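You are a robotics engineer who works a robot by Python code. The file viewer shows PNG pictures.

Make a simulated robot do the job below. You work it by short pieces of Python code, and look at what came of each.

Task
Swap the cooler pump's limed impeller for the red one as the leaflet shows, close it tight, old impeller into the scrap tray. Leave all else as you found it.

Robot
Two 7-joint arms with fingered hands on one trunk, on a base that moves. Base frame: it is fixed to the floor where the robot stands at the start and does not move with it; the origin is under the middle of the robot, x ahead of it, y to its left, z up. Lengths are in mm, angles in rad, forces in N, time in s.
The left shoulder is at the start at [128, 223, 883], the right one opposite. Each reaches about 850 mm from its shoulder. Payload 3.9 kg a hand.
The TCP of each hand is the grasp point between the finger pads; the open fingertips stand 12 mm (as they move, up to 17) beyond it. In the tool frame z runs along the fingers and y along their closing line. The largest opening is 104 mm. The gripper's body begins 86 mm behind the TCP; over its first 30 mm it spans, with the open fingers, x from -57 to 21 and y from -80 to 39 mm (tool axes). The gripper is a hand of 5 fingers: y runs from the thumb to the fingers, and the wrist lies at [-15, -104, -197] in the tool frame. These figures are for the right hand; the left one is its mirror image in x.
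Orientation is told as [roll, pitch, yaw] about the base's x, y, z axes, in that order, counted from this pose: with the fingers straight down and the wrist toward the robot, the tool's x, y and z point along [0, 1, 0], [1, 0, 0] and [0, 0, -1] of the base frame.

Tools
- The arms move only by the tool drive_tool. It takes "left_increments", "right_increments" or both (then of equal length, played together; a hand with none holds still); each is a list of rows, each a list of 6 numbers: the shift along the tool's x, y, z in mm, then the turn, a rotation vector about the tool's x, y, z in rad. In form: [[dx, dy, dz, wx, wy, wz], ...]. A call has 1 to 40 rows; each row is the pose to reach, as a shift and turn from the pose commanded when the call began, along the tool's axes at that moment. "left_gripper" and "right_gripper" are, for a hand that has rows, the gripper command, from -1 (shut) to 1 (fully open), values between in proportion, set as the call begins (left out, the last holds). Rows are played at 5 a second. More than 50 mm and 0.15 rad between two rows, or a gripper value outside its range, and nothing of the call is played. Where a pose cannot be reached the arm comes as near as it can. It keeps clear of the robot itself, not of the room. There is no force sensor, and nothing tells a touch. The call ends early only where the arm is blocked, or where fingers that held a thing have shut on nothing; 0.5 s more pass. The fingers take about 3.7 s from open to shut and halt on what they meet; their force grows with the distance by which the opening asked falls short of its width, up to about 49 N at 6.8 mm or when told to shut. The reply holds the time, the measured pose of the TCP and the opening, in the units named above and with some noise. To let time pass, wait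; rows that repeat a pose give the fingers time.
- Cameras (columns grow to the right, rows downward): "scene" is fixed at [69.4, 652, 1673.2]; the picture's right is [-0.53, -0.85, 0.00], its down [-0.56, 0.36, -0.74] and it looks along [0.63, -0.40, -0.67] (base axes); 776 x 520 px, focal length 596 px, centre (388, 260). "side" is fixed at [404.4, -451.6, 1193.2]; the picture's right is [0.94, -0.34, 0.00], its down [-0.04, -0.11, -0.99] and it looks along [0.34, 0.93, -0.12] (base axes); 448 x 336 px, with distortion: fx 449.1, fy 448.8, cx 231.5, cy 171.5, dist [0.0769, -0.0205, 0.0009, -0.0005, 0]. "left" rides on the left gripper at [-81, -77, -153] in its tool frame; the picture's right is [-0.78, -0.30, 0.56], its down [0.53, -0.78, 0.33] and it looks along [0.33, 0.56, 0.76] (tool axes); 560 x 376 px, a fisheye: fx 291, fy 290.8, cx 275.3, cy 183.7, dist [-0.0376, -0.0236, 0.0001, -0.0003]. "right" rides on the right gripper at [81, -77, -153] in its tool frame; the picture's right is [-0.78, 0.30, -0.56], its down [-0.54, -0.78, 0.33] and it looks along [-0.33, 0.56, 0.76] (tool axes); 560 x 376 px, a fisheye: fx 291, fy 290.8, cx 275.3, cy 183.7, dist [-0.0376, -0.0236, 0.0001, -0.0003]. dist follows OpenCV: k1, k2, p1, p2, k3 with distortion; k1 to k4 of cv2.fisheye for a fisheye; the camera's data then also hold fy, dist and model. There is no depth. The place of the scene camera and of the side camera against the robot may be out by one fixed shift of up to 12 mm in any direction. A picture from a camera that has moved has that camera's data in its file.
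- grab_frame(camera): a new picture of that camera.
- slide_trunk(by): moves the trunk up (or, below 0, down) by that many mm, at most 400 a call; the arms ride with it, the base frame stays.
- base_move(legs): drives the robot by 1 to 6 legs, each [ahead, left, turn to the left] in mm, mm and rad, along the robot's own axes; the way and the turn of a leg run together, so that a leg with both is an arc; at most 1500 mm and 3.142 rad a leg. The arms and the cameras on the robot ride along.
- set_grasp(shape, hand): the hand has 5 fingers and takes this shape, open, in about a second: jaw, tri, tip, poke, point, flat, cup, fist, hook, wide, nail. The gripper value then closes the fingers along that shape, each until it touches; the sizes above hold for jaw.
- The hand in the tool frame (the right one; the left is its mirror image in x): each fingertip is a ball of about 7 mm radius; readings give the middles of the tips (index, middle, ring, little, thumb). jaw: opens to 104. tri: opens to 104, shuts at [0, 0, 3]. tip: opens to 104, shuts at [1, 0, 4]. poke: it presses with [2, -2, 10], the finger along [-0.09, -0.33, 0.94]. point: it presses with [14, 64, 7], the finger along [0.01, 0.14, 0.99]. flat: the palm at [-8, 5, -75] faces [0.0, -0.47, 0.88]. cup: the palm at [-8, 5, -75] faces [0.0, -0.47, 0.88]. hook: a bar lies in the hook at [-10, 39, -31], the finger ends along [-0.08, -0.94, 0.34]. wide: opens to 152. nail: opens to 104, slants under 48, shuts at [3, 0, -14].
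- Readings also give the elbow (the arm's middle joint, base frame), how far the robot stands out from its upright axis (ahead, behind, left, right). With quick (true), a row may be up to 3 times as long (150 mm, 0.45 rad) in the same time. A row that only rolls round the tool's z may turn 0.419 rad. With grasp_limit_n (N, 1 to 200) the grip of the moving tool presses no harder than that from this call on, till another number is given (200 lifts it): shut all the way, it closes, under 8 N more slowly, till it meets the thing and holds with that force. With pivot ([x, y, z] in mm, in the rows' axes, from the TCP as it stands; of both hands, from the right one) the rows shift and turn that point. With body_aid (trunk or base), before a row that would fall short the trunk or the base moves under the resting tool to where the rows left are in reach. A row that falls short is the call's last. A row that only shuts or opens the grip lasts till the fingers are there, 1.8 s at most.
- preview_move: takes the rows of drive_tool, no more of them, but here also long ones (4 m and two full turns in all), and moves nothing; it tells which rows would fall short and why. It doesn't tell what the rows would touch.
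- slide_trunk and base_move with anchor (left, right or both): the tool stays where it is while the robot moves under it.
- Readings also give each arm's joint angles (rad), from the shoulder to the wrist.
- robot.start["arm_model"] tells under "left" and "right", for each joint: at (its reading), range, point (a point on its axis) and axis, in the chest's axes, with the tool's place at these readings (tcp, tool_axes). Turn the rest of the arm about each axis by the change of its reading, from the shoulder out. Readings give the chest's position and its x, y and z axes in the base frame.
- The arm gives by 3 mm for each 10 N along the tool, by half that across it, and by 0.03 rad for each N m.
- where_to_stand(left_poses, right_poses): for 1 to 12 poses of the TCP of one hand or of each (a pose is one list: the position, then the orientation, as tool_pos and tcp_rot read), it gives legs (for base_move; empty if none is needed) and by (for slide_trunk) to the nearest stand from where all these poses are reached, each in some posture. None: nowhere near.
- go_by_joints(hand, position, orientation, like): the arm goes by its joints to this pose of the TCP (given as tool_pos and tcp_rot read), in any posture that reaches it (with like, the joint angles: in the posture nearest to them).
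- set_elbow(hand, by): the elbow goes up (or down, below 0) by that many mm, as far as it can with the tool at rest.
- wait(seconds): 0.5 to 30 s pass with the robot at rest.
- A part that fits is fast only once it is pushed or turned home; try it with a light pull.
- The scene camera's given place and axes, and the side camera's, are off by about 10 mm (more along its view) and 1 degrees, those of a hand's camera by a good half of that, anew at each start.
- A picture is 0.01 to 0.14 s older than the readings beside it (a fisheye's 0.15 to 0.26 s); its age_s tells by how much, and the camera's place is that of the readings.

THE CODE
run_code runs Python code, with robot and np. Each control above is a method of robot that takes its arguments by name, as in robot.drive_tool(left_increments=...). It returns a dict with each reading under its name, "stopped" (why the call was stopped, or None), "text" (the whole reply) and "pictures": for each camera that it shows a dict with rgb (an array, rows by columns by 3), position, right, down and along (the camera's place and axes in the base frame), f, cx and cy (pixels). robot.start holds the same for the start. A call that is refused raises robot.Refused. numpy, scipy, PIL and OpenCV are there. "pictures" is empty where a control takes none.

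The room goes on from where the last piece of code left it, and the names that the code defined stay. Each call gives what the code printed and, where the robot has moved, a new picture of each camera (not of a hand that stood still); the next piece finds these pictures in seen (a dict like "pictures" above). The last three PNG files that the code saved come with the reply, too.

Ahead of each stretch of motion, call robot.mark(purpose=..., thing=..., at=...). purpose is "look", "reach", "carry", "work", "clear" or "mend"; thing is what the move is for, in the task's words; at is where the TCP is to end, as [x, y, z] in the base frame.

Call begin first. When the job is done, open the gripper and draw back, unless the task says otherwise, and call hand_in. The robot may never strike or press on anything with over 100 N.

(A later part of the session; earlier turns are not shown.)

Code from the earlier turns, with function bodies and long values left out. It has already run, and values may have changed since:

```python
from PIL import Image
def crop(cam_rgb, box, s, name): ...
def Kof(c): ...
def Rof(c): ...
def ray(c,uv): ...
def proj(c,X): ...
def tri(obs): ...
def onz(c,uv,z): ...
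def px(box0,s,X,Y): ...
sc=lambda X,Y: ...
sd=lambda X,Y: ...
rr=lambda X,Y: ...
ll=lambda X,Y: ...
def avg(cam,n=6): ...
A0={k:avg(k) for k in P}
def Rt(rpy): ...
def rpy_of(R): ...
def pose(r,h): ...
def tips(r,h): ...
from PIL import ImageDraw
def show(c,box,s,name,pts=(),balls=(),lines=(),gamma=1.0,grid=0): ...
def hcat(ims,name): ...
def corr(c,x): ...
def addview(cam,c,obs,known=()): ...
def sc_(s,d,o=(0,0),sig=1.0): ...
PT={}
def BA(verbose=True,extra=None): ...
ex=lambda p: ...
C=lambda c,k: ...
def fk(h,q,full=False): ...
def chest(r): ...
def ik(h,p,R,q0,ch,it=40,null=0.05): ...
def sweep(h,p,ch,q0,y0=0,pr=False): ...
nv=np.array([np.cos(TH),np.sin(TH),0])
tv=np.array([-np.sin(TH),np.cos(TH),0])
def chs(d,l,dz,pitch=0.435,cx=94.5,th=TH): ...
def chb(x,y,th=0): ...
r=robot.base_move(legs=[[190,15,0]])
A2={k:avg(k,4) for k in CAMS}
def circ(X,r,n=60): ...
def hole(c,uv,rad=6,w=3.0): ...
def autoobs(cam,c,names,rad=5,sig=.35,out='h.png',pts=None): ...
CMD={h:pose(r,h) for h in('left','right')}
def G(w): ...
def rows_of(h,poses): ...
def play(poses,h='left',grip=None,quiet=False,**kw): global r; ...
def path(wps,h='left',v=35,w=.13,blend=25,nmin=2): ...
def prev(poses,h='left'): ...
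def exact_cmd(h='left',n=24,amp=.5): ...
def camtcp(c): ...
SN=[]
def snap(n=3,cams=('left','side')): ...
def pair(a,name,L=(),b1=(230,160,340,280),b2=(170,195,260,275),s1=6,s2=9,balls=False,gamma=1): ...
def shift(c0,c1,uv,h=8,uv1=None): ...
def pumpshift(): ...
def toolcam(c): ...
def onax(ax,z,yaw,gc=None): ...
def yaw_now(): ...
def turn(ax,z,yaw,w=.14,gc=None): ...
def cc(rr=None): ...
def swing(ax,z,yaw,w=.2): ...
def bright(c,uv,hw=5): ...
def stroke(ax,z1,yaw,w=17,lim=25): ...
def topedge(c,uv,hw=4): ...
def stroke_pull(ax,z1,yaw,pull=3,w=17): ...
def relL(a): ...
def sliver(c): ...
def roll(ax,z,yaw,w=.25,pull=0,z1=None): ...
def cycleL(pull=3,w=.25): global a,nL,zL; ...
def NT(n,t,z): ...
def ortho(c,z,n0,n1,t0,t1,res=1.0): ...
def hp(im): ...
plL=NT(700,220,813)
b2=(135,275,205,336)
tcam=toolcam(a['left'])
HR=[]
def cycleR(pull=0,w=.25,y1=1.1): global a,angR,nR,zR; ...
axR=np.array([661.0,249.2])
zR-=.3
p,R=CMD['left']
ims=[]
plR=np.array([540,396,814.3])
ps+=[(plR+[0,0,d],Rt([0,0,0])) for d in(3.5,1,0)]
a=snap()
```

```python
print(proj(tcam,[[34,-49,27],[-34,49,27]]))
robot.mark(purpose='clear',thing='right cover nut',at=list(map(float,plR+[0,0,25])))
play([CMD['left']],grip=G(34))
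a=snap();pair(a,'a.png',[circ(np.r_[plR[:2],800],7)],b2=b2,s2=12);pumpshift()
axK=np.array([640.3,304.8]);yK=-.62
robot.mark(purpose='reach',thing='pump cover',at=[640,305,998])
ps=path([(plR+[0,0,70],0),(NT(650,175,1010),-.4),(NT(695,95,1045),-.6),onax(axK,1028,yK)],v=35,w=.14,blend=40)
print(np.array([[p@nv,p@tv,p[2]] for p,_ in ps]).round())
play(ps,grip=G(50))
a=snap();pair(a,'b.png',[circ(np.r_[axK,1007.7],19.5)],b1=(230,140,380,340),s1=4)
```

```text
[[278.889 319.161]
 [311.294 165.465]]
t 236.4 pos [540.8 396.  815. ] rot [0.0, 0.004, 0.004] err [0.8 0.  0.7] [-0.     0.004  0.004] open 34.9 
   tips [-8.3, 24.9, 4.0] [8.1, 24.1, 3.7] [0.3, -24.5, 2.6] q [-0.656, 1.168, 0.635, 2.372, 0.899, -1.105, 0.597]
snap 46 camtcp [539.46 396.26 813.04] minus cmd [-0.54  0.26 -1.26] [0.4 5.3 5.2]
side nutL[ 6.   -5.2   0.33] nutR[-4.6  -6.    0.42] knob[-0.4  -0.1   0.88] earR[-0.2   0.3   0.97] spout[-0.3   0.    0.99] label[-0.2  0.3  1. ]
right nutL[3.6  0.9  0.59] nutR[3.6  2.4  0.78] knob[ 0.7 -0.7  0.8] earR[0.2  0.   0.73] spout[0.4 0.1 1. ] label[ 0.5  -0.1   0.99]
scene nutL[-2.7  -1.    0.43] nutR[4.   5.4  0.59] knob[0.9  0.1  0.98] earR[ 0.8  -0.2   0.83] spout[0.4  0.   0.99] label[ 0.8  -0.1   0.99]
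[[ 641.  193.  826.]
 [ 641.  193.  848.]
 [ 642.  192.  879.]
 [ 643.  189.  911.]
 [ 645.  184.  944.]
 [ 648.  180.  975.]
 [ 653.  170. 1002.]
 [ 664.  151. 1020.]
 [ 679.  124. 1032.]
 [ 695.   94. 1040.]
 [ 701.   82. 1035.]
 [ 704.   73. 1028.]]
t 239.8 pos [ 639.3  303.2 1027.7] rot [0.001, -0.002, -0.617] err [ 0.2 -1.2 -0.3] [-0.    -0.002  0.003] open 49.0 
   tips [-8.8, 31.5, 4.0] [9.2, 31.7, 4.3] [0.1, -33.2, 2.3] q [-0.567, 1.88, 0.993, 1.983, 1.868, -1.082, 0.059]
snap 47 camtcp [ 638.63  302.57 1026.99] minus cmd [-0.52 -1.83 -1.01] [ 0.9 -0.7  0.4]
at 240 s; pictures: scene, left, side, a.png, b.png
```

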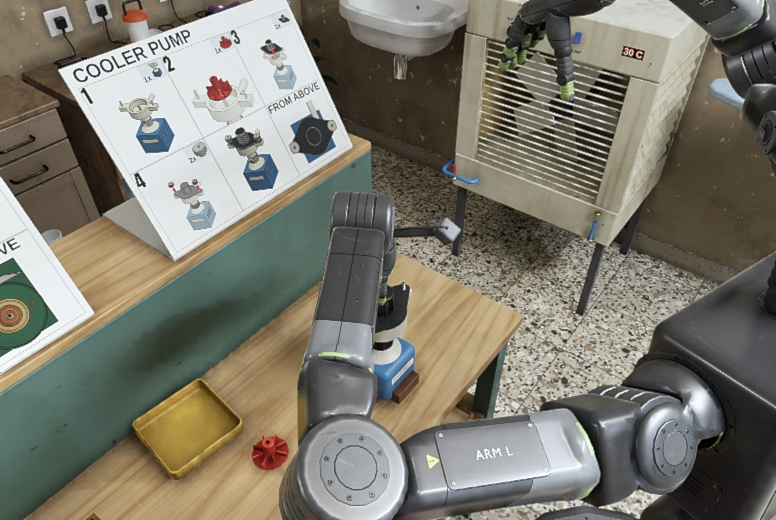

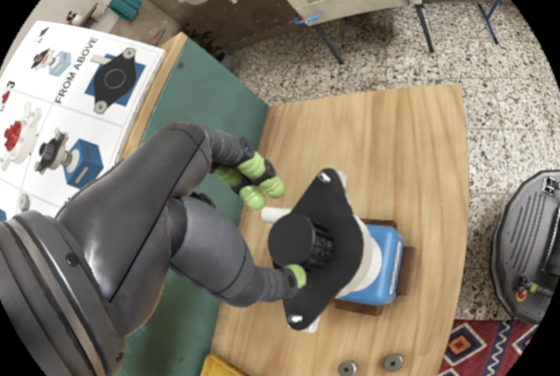

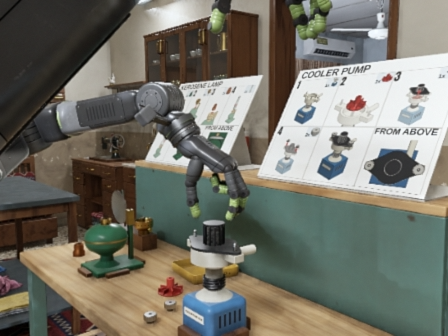

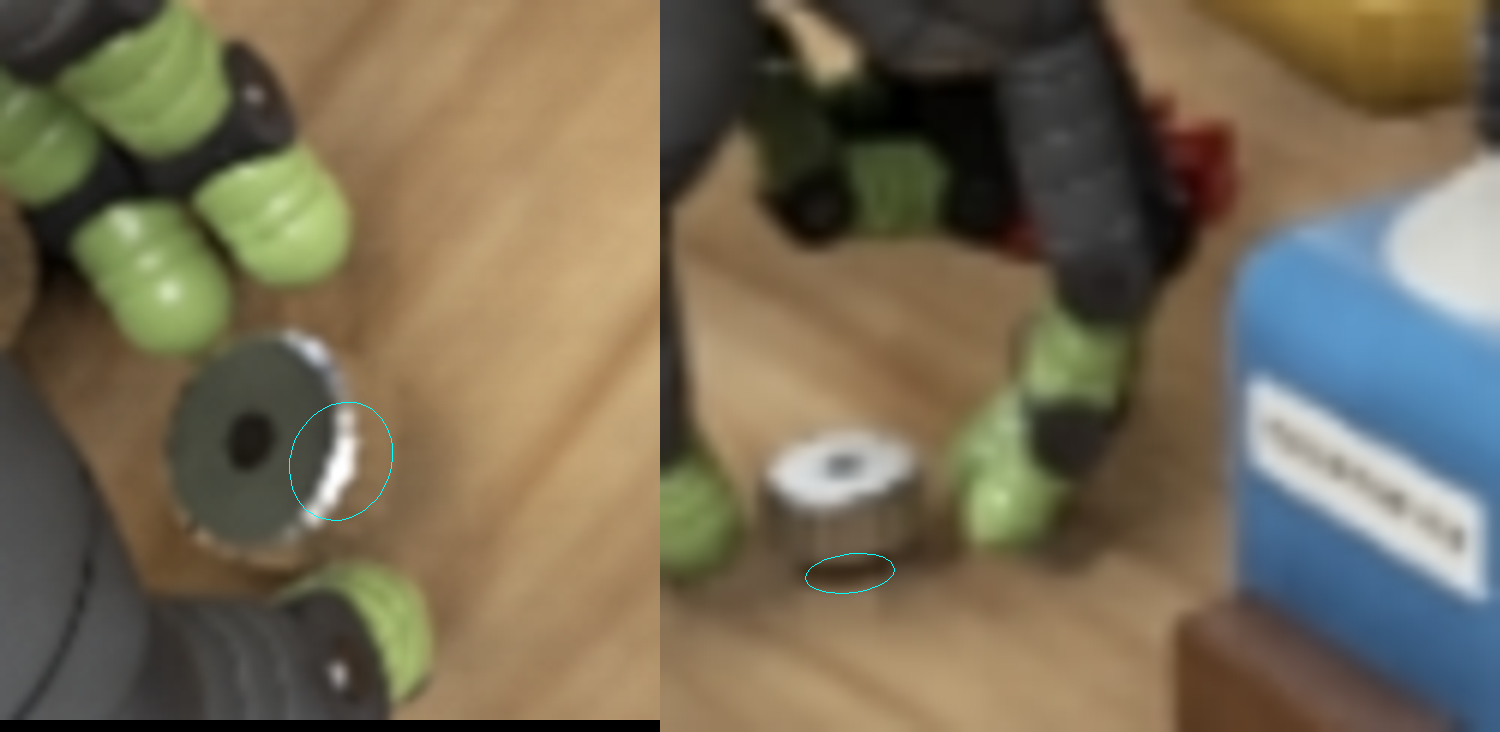

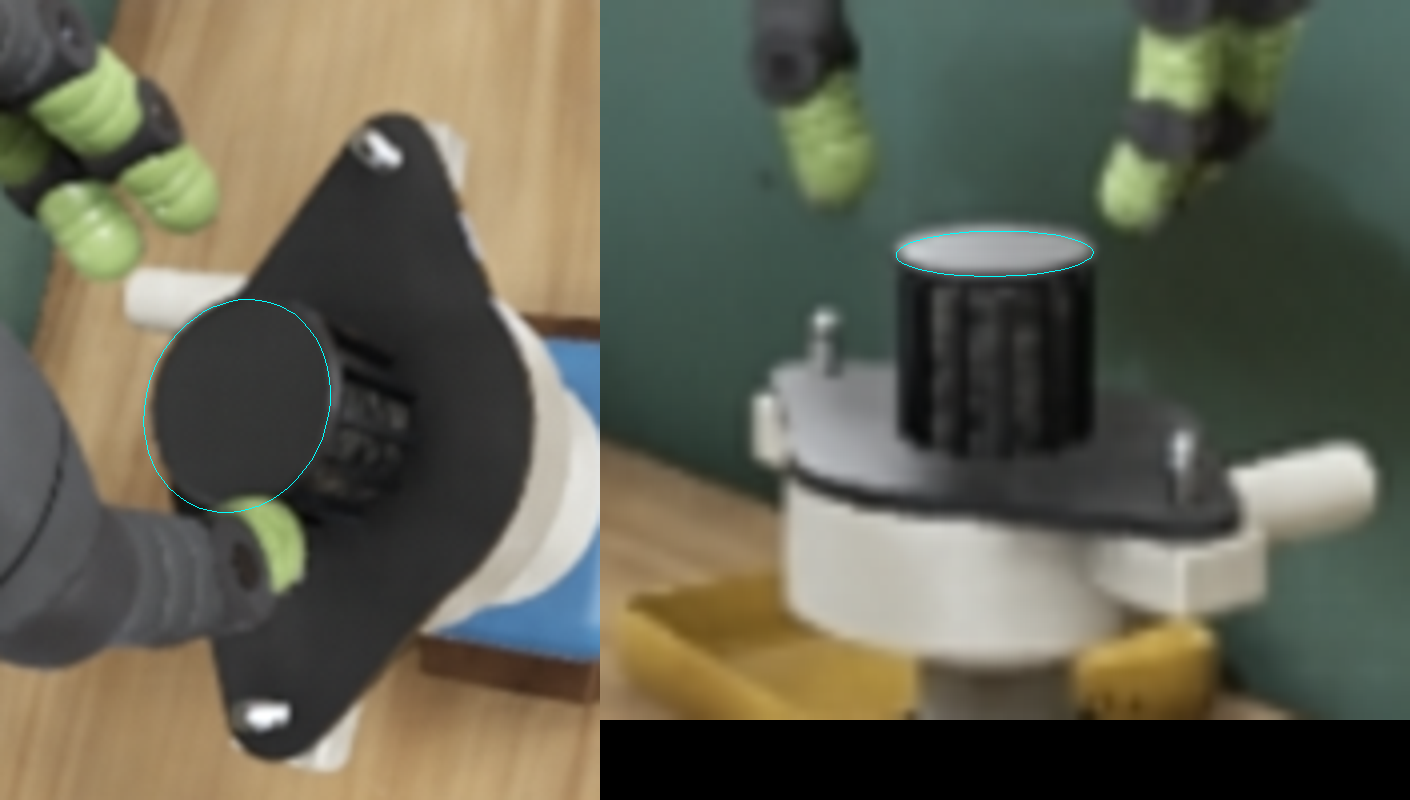

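```python
q_=onz(tcam,px((230,140),4,245,404),19.6);w_=CMD['left'][0]+CMD['left'][1]@q_;print(q_,w_)
print(onz(tcam,px((230,140),4,393,160),56.6),onz(tcam,px((230,140),4,281,715),56.6))
axK=np.array([640.2,304.0])
play(path([onax(axK,997,yK)],v=11))
a=snap();pair(a,'a.png',[circ(np.r_[axK,1007.7],19.5)],b1=(215,135,375,345),s1=4)
play([CMD['left']],grip=G(28),grasp_limit_n=20);cc()
a=snap(4);pair(a,'b.png',[circ(np.r_[axK,1007.7],19.5)],b1=(215,135,375,345),s1=4)
```

```text
[ 0.602 -0.86  19.6  ] [ 638.799  305.383 1008.4  ]
[-34.309  48.33   56.6  ] [ 33.584 -49.667  56.6  ]
t 241.1 pos [637.3 302.8 996.9] rot [0.001, 0.0, -0.62] err [-1.7 -0.8 -0.1] [ 0.001 -0.001  0.   ] open 49.0 
   tips [-8.8, 31.5, 4.0] [9.2, 31.7, 4.3] [0.1, -33.2, 2.3] q [-0.602, 1.855, 0.949, 2.026, 1.81, -1.018, 0.073]
snap 48 camtcp [639.24 300.72 997.33] minus cmd [ 0.19 -2.87  0.33] [ 1.8  0.1 -1.4]
t 242.5 pos [637.5 302.9 997.4] rot [0.0, -0.001, -0.62] err [-1.5 -0.7  0.4] [-0.001 -0.001  0.   ] open 31.1 
   tips [-9.0, 20.4, 4.2] [8.5, 22.5, 4.3] [0.2, -25.1, 2.8] q [-0.6, 1.855, 0.949, 2.026, 1.808, -1.018, 0.073]
   centre [ 2.4 -1. ] rho 24.2 az [118.  76. -95.]
snap 49 camtcp [639.47 300.77 997.72] minus cmd [ 0.42 -2.82  0.72] [ 1.9 -0.8 -0.9]
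at 242 s; pictures: scene, left, side, a.png, b.png
```

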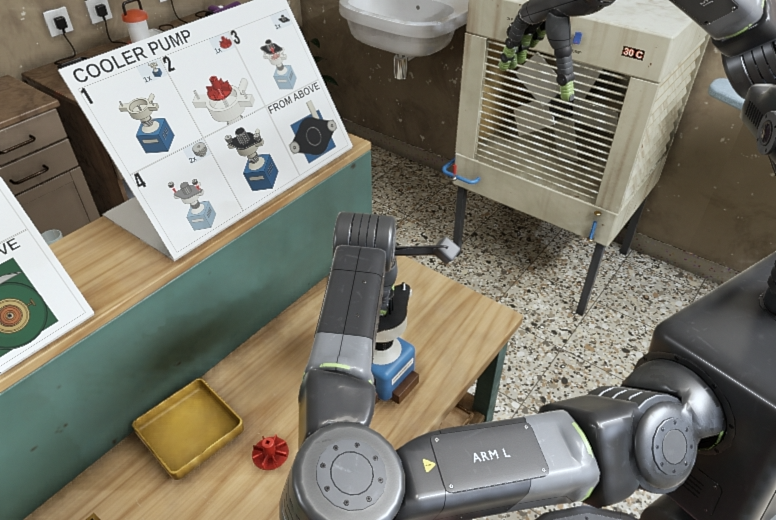

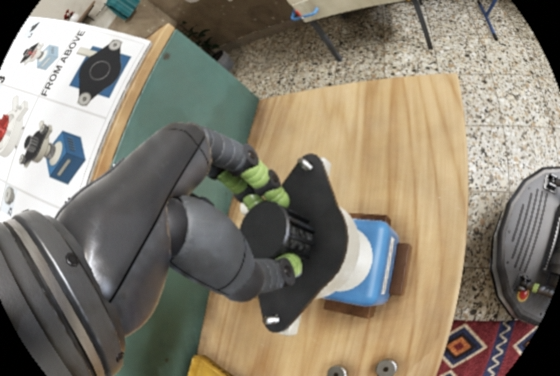

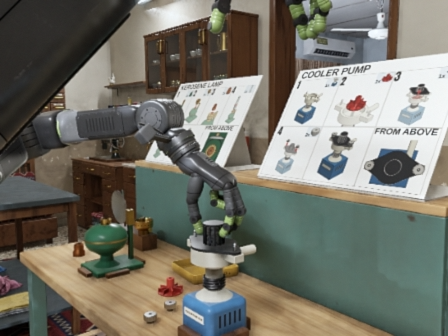

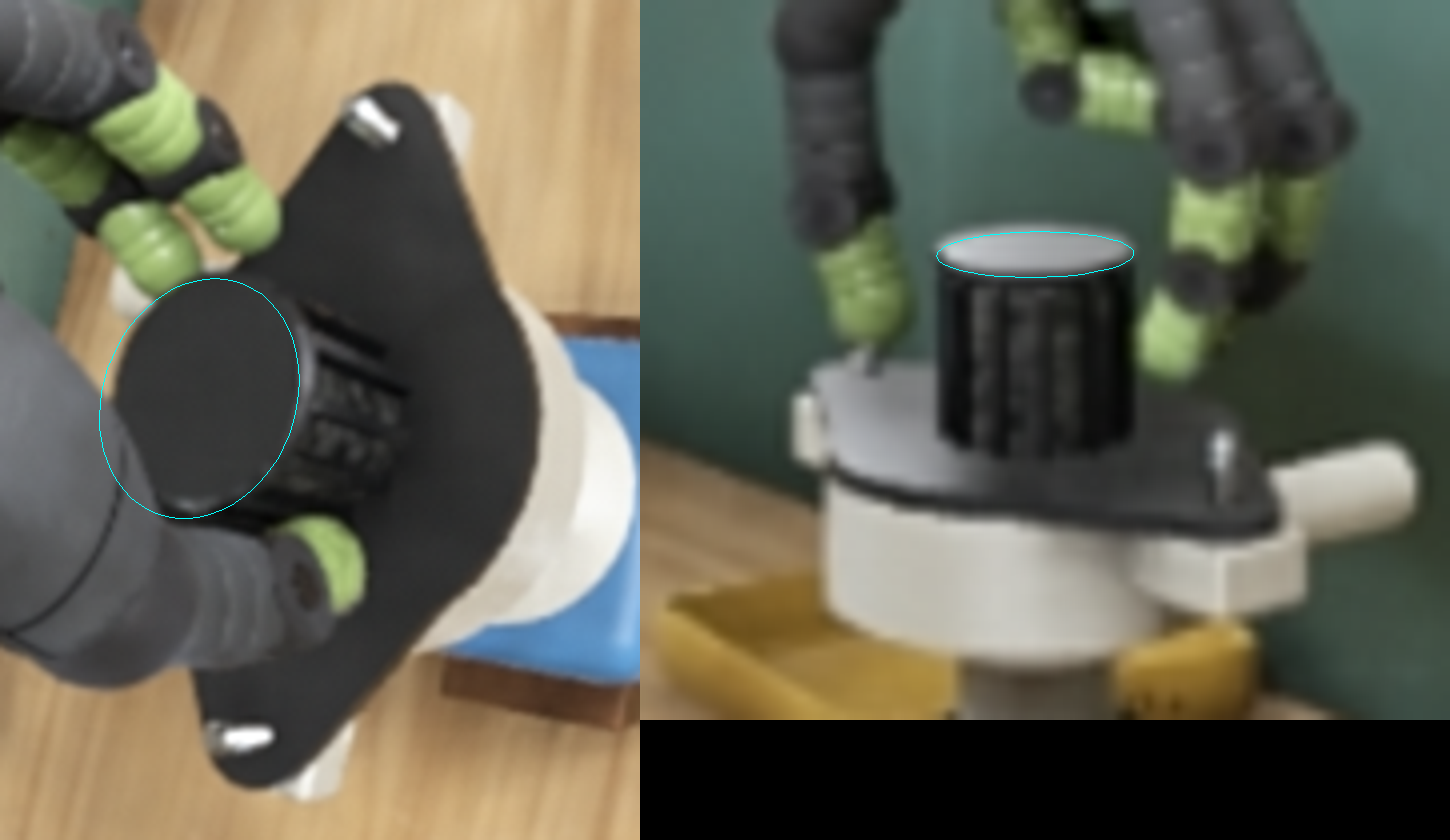

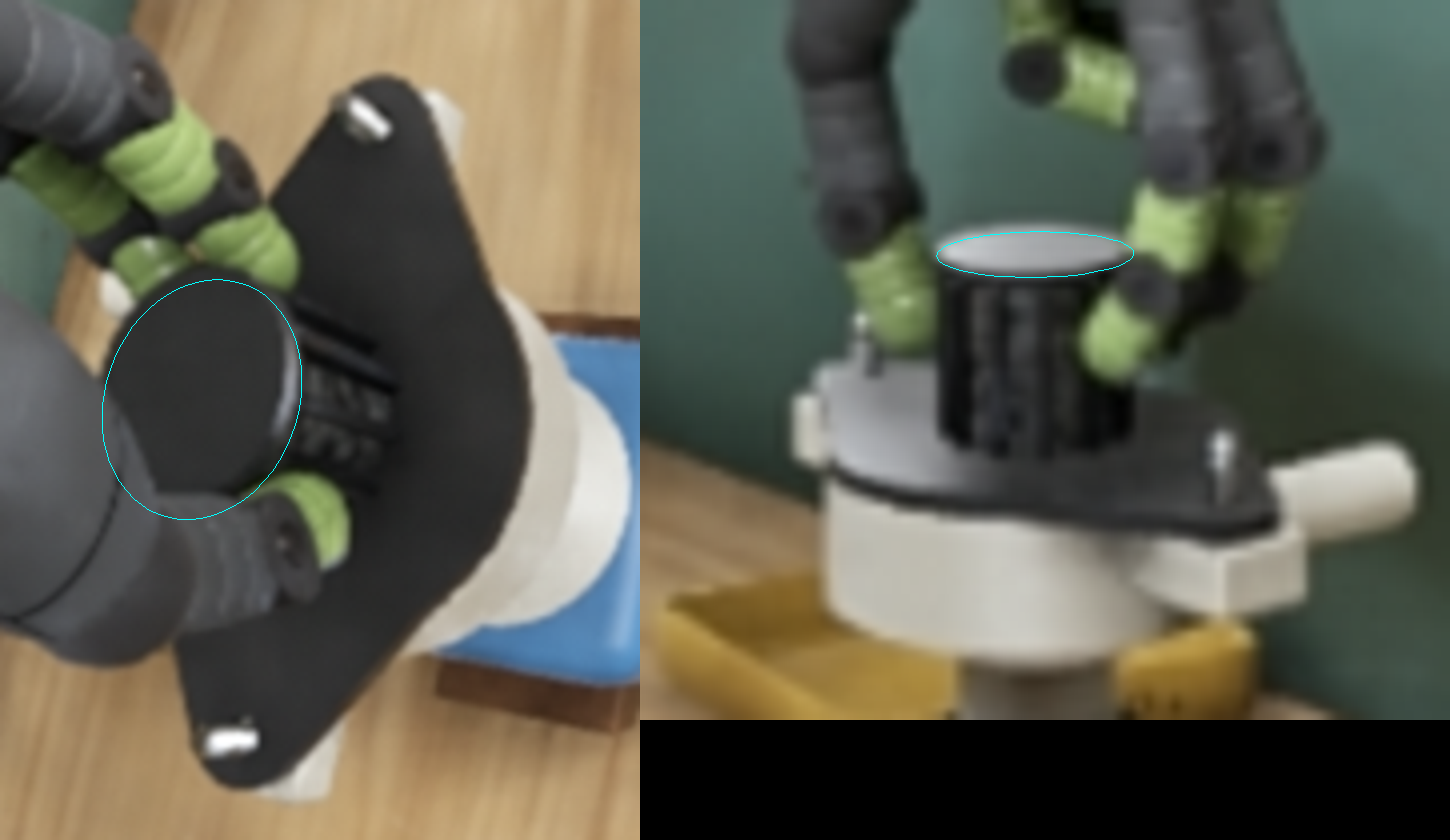

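```python
plC=NT(655,345,830)
robot.mark(purpose='carry',thing='pump cover',at=list(map(float,plC)))
p,R=CMD['left']
play([(p+[.4,1,d],R) for d in(2,5,9,14,20,24)]);cc()
a=snap(4);pair(a,'b.png',b1=(215,135,375,345),s1=4);pumpshift()
```

```text
t 244.1 pos [ 638.4  304.1 1021. ] rot [0.0, -0.002, -0.62] err [-1.  -0.5  0. ] [-0.001 -0.002  0.   ] open 30.6 
   tips [-9.0, 20.6, 3.5] [10.0, 23.7, 3.5] [0.2, -25.1, 2.8] q [-0.56, 1.871, 0.97, 1.995, 1.859, -1.068, 0.059]
   centre [ 4.2 -0.5] rho 24.9 az [122.  77. -99.]
snap 50 camtcp [ 639.03  303.77 1021.67] minus cmd [-0.42 -0.82  0.67] [ 2.  -1.2 -1. ]
side nutL[1.   0.5  0.47] nutR[-6.   -4.9   0.37] knob[ 4.4  -3.1   0.51] earR[-0.3  -1.1   0.75] spout[-0.1   0.2   0.98] label[-0.2   0.3   0.99]
right nutL[ 4.5  -5.2   0.49] nutR[-0.7  -0.8   0.81] knob[ 1.9  -6.    0.41] earR[-0.6  -0.4   0.75] spout[2.2  1.3  0.75] label[-0.1   0.    0.99]
scene nutL[-2.3  0.   0.4] nutR[ 0.8  -2.3   0.69] knob[-6.    1.5   0.17] earR[ 0.1 -6.   0.8] spout[6.   4.2  0.48] label[ 0.8  -0.1   0.99]
at 244 s; pictures: scene, left, side, b.png
```

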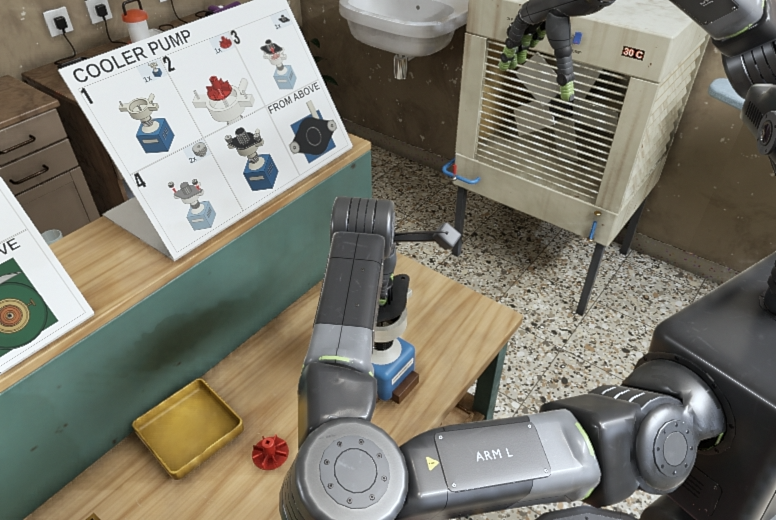

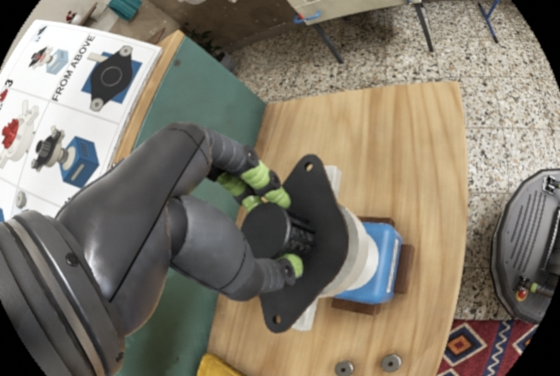

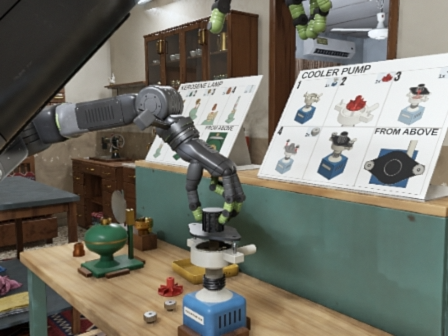

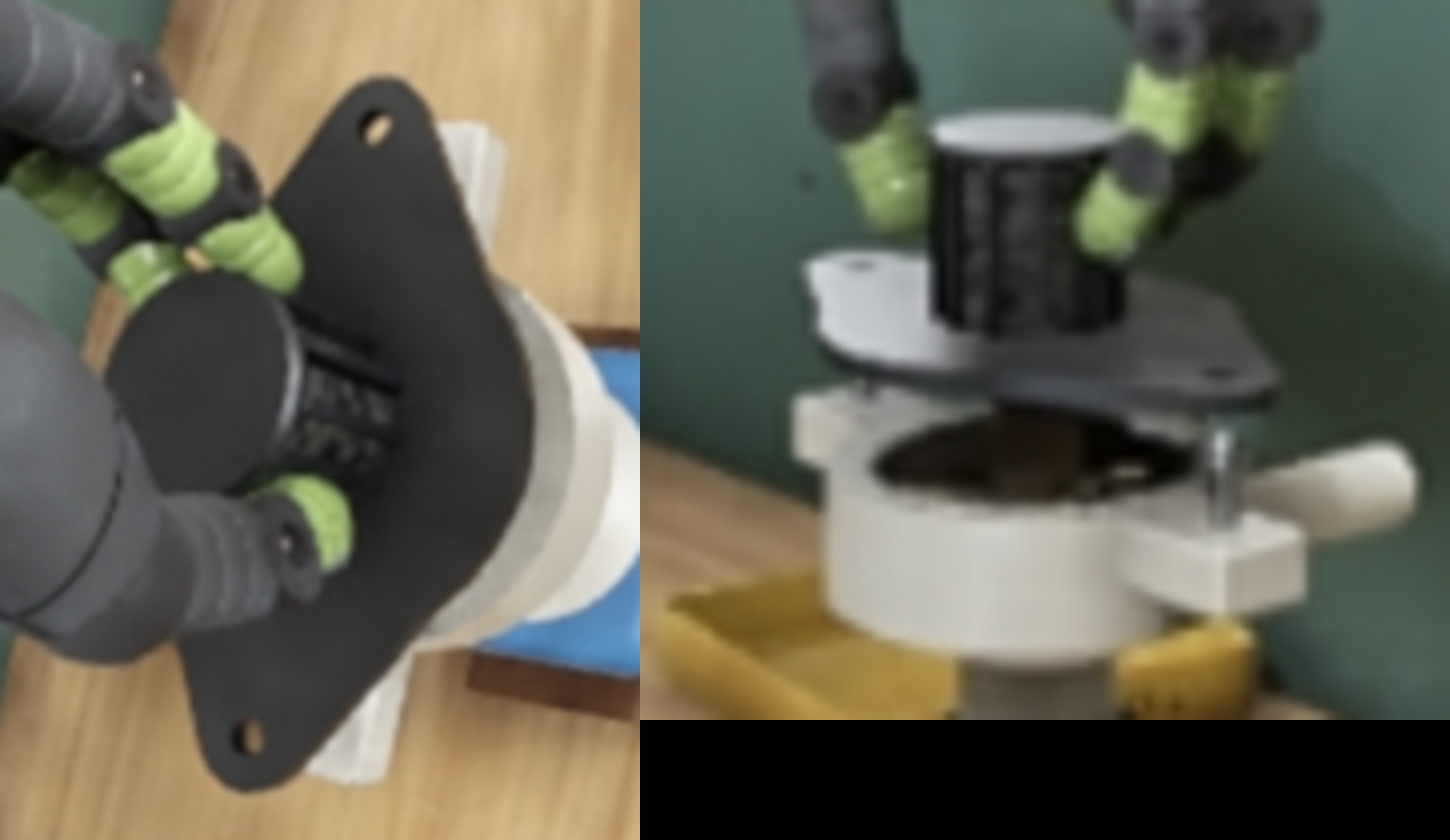

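```python
plC=NT(657,345,829.5)
p,R=CMD['left']
ps=path([(p+[0,0,24],yK),(NT(672,270,1030),yK),(plC+[0,0,90],yK),(plC+[0,0,9],yK)],v=35,blend=45)
ps+=[(plC+[0,0,d],Rt([0,0,yK])) for d in(4,1.5,0)]
prev(ps)
print(np.array([[p@nv,p@tv,p[2]] for p,_ in ps]).round())
x=robot.preview_move(left_increments=rows_of('left',ps))
if 'every row' in x['text']:
    play(ps);cc()
    a=snap();pair(a,'b.png',[circ(np.r_[plC[:2],800],42)],b1=(215,135,375,345),s1=4,b2=(85,255,165,325),s2=10)
```

```text
every row is in reach
left fingertips at the last pose, as now bent (base frame): [[516.0, 525.0, 826.0], [528.0, 540.0, 826.0], [515.0, 568.0, 896.0], [520.0, 579.0, 900.0], [484.0, 560.0, 827.0]]
[[ 704.   73. 1033.]
 [ 703.   81. 1040.]
 [ 697.  117. 1042.]
 [ 692.  150. 1039.]
 [ 686.  183. 1037.]
 [ 681.  216. 1034.]
 [ 676.  248. 1029.]
 [ 671.  274. 1015.]
 [ 667.  296.  992.]
 [ 663.  314.  965.]
 [ 660.  332.  936.]
 [ 658.  342.  905.]
 [ 657.  345.  874.]
 [ 657.  345.  850.]
 [ 657.  345.  838.]
 [ 657.  345.  834.]
 [ 657.  345.  831.]
 [ 657.  345.  830.]]
t 248.2 pos [502.7 545.8 831.4] rot [0.002, -0.002, -0.62] err [-1.1  0.9  1.9] [ 0.    -0.003  0.   ] open 31.3 
   tips [-9.2, 19.1, 4.7] [9.0, 23.0, 3.0] [0.2, -25.1, 2.8] q [-0.475, 0.983, 0.93, 1.784, 1.623, -1.459, -0.843]
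   centre [ 4.6 -1.1] rho 24.4 az [ 124.   80. -100.]
snap 51 camtcp [502.04 543.65 831.46] minus cmd [-1.76 -1.21  1.96] [ 2.2 -2.   0.3]
at 248 s; pictures: scene, left, side, b.png
```

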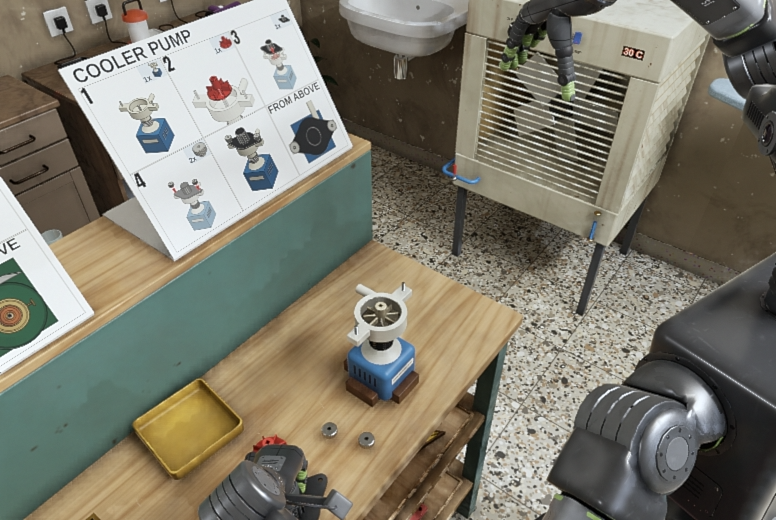

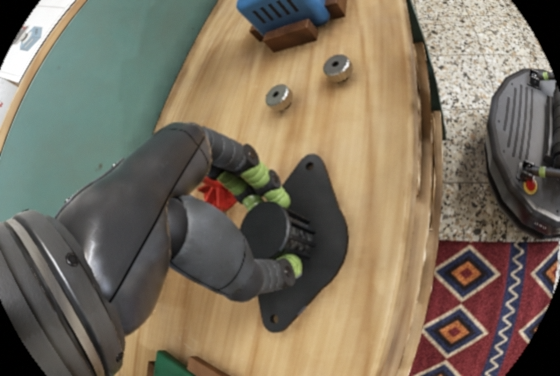

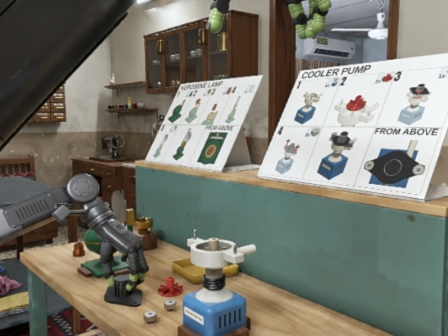

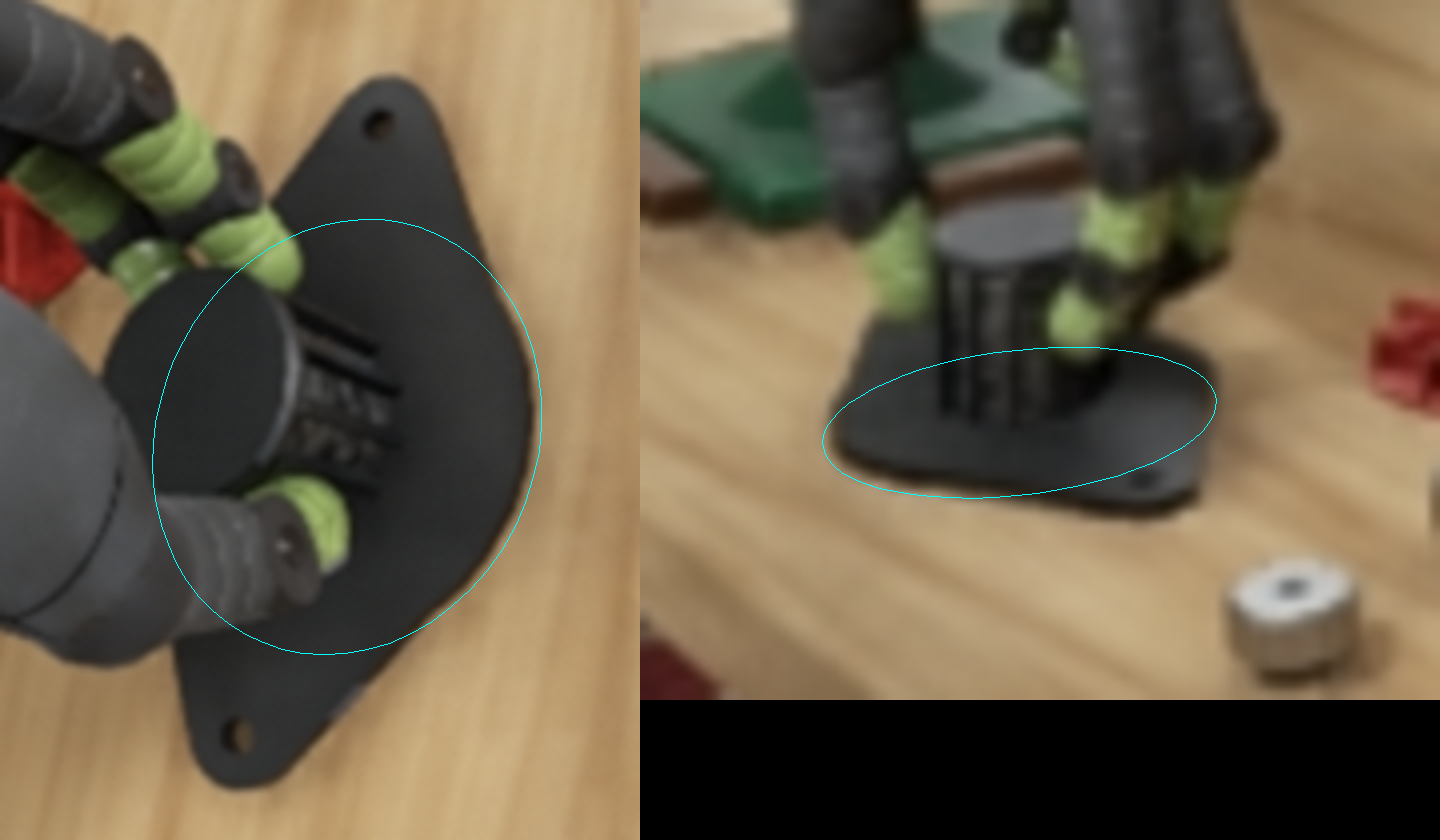

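```python
B0={k:avg(k,6) for k in('scene','side','right')}
hubO=np.array([640.3,304.3,982])
L=[circ(hubO,8),circ([640.3,304.3,967],32),circ([640.3,304.3,967],41)]
hcat([show(C(B0['scene'],'scene'),(345,278,415,348),10,None,lines=L),show(C(B0['side'],'side'),(180,222,262,275),11,None,lines=L)],'a.png')
show(C(B0['right'],'right'),(15,155,100,225),10,'b.png',lines=L)
```

```text
at 248 s; pictures: a.png, b.png
```

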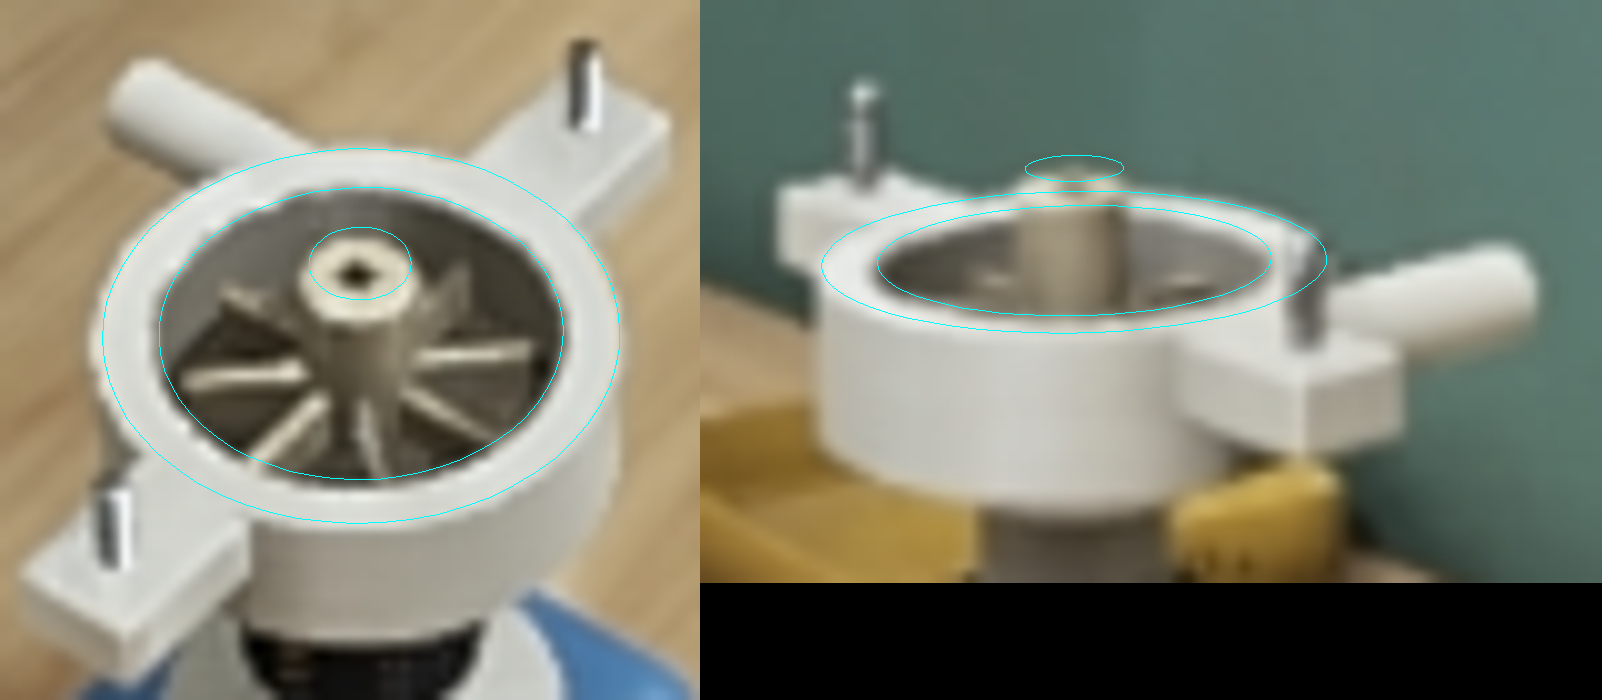

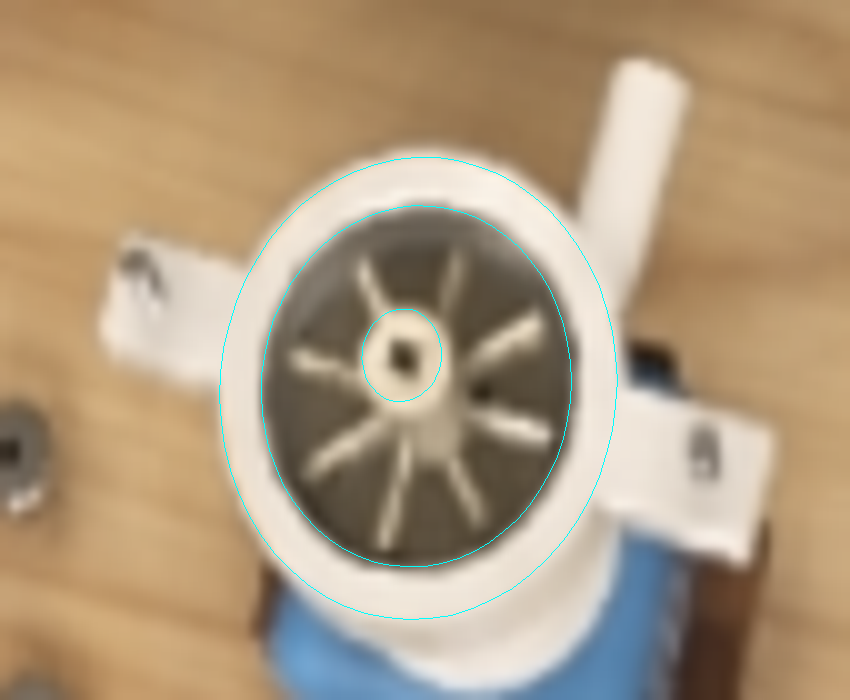

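```python
robot.mark(purpose='clear',thing='pump cover',at=list(map(float,plC+[0,0,30])))
play([CMD['left']],grip=G(48))
aC=snap();pair(aC,'a.png',b1=(215,135,375,345),s1=4,b2=(85,255,165,325),s2=10)
axH=np.array([640.0,304.7]);yH=.2
play([(plC+[0,0,d],Rt([0,0,yK])) for d in(8,22,34)],quiet=True)
robot.mark(purpose='reach',thing='limed impeller',at=[640,305,974.5])
ps=path([(NT(670,290,990),-.2),(NT(700,120,1025),.15),onax(axH,1003,yH)],v=38,blend=50)
print(np.array([[p@nv,p@tv,p[2]] for p,_ in ps]).round())
play(ps,grip=G(28))
a=snap(4);pair(a,'b.png',[circ(np.r_[axH,979.5],9),circ(np.r_[axH,967],33)],b1=(230,160,380,320),s1=5)
```

```text
t 250.4 pos [504.6 544.8 829.1] rot [-0.001, -0.001, -0.618] err [ 0.8 -0.1 -0.4] [-0.001 -0.     0.002] open 47.8 
   tips [-9.3, 29.8, 4.9] [9.4, 31.1, 4.4] [0.0, -31.3, 4.1] q [-0.473, 0.983, 0.923, 1.782, 1.621, -1.456, -0.845]
snap 52 camtcp [504.22 544.77 828.63] minus cmd [ 0.43 -0.08 -0.87] [-0.1 -2.1  2. ]
t 251.4 pos [503.1 543.9 864.4] rot [0.002, -0.001, -0.62] err [-0.7 -1.   0.9] [ 0.001 -0.002  0.   ] open 47.8 
[[ 658.  340.  875.]
 [ 661.  330.  898.]
 [ 664.  315.  932.]
 [ 668.  300.  963.]
 [ 672.  277.  986.]
 [ 678.  246.  999.]
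 [ 684.  211. 1006.]
 [ 690.  176. 1013.]
 [ 697.  136. 1020.]
 [ 701.  104. 1017.]
 [ 703.   84. 1008.]
 [ 704.   72. 1003.]]
t 255.0 pos [ 638.6  303.6 1002.9] rot [0.001, 0.0, 0.196] err [-0.9  0.  -0.1] [ 0.001  0.    -0.004] open 28.7 
   tips [-7.7, 20.7, 4.1] [9.0, 20.9, 4.3] [-0.1, -22.7, 2.6] q [-0.6, 1.984, 0.997, 2.203, 1.351, -1.321, 1.222]
snap 53 camtcp [ 638.86  302.27 1002.79] minus cmd [-0.66 -1.32 -0.21] [ 1.8  1.2 -5. ]
at 255 s; pictures: scene, left, side, a.png, b.png
```

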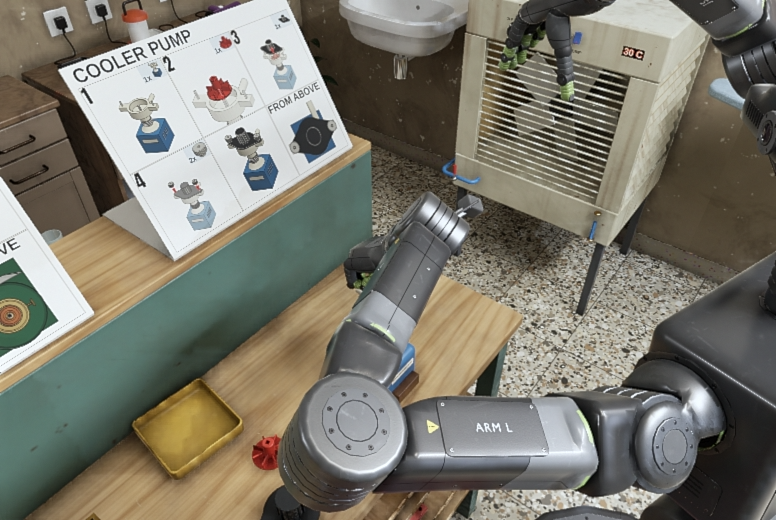

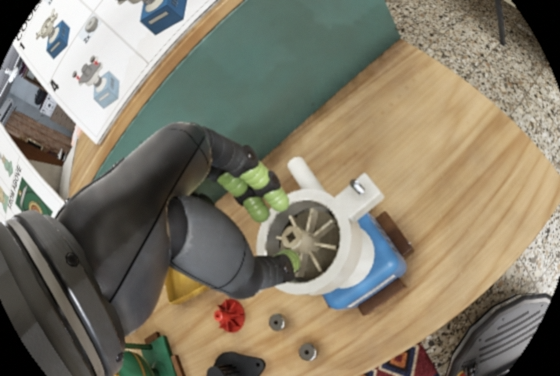

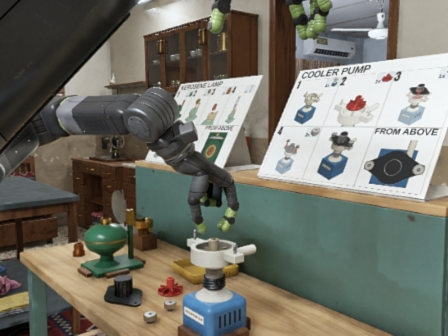

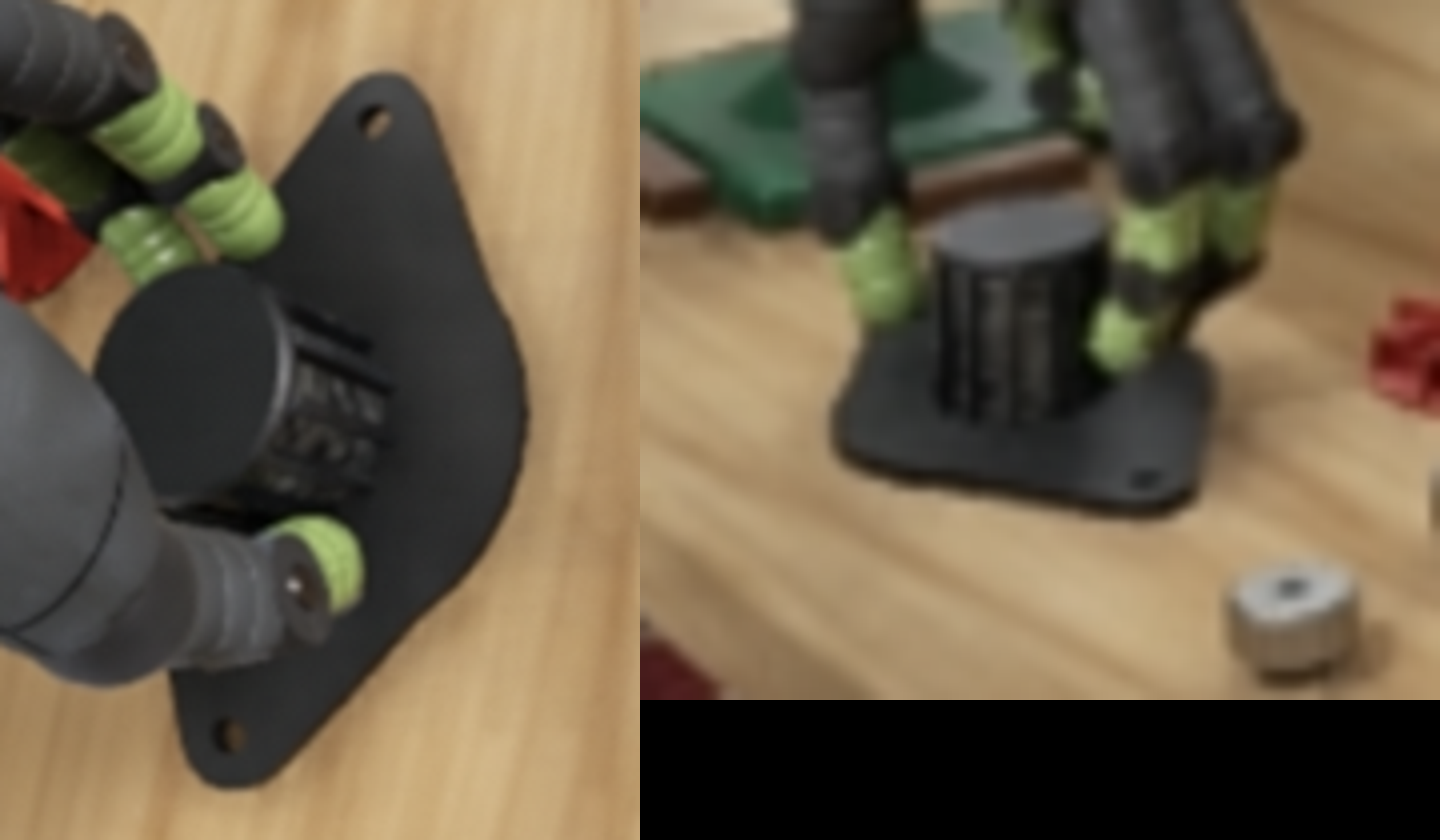

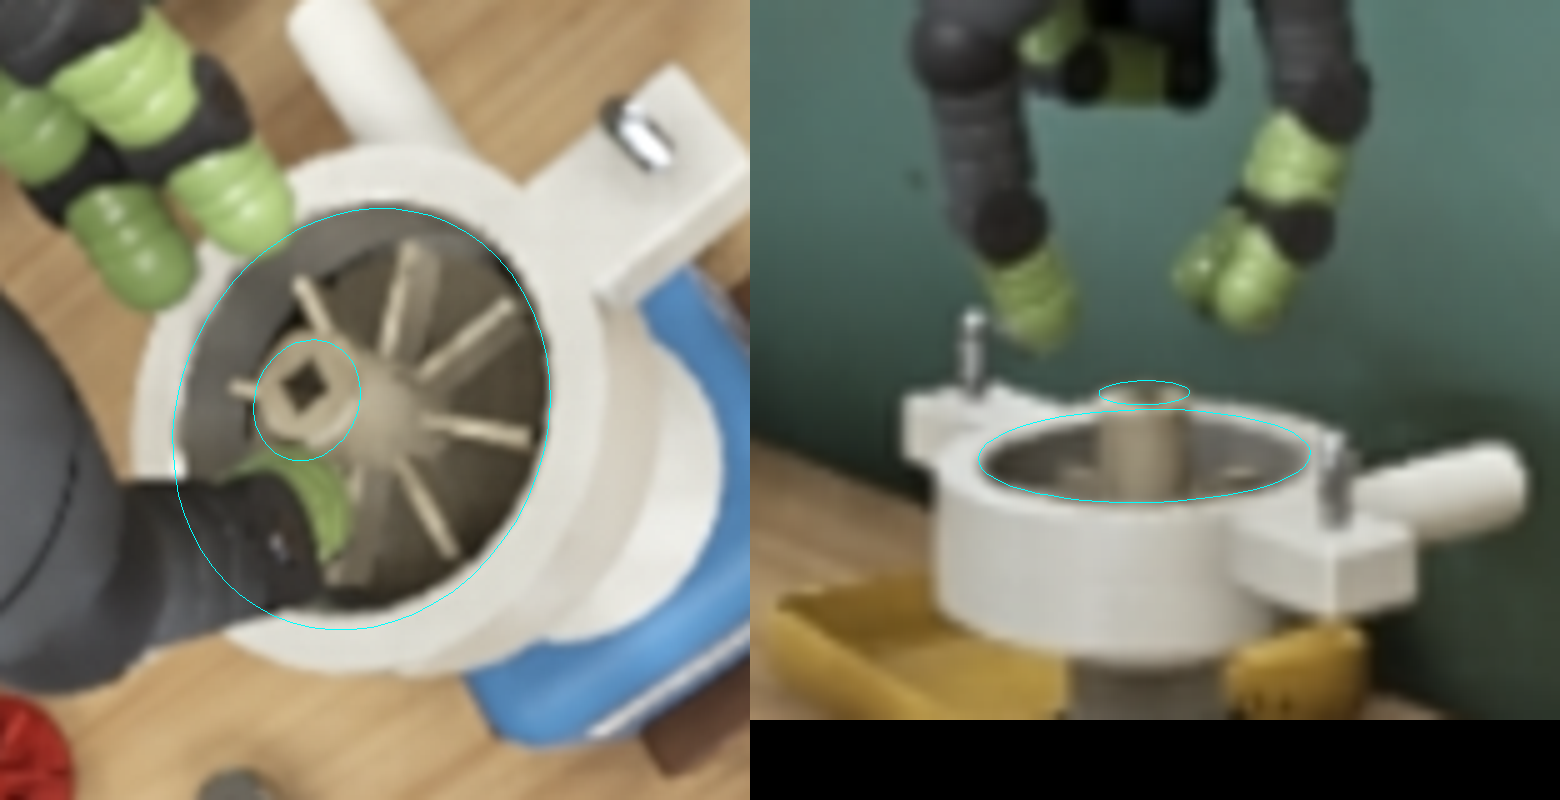

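```python
def top(c,ctr,z,half,res,name=None,gamma=1):
    n,t=np.r_[ctr[:2],0]@nv,np.r_[ctr[:2],0]@tv
    im=ortho(c,z,n-half,n+half,t-half,t+half,res)
    if gamma!=1: im=(255*(im/255.)**gamma).astype(np.uint8)
    im=Image.fromarray(im);d=ImageDraw.Draw(im);m=half/res
    d.line([m-5,m,m+5,m],fill=(0,255,255));d.line([m,m-5,m,m+5],fill=(0,255,255));return im
cl=C(a['left'],'left')
hcat([top(cl,axH,979.5,12,.04),top(cl,axH,960,75,.2)],'a.png')
hcat([top(C(c,'left'),PT['imp'],833.7,12,.06) for c in(A2['left'],SN[23]['left'],SN[22]['left'],SN[53]['left'])],'b.png')
hcat([top(C(c,k),PT['imp'],814,36,.15) for c,k in((A2['left'],'left'),(SN[23]['left'],'left'),(A0['scene'],'scene'))],'c.png')
q_=onz(tcam,px((230,160),5,305,384),1002.9-979.5);print(q_,CMD['left'][0]+CMD['left'][1]@q_)
```

```text
[ 1.447  3.955 23.4  ] [643.102 305.785 979.6  ]
at 255 s; pictures: a.png, b.png, c.png
```

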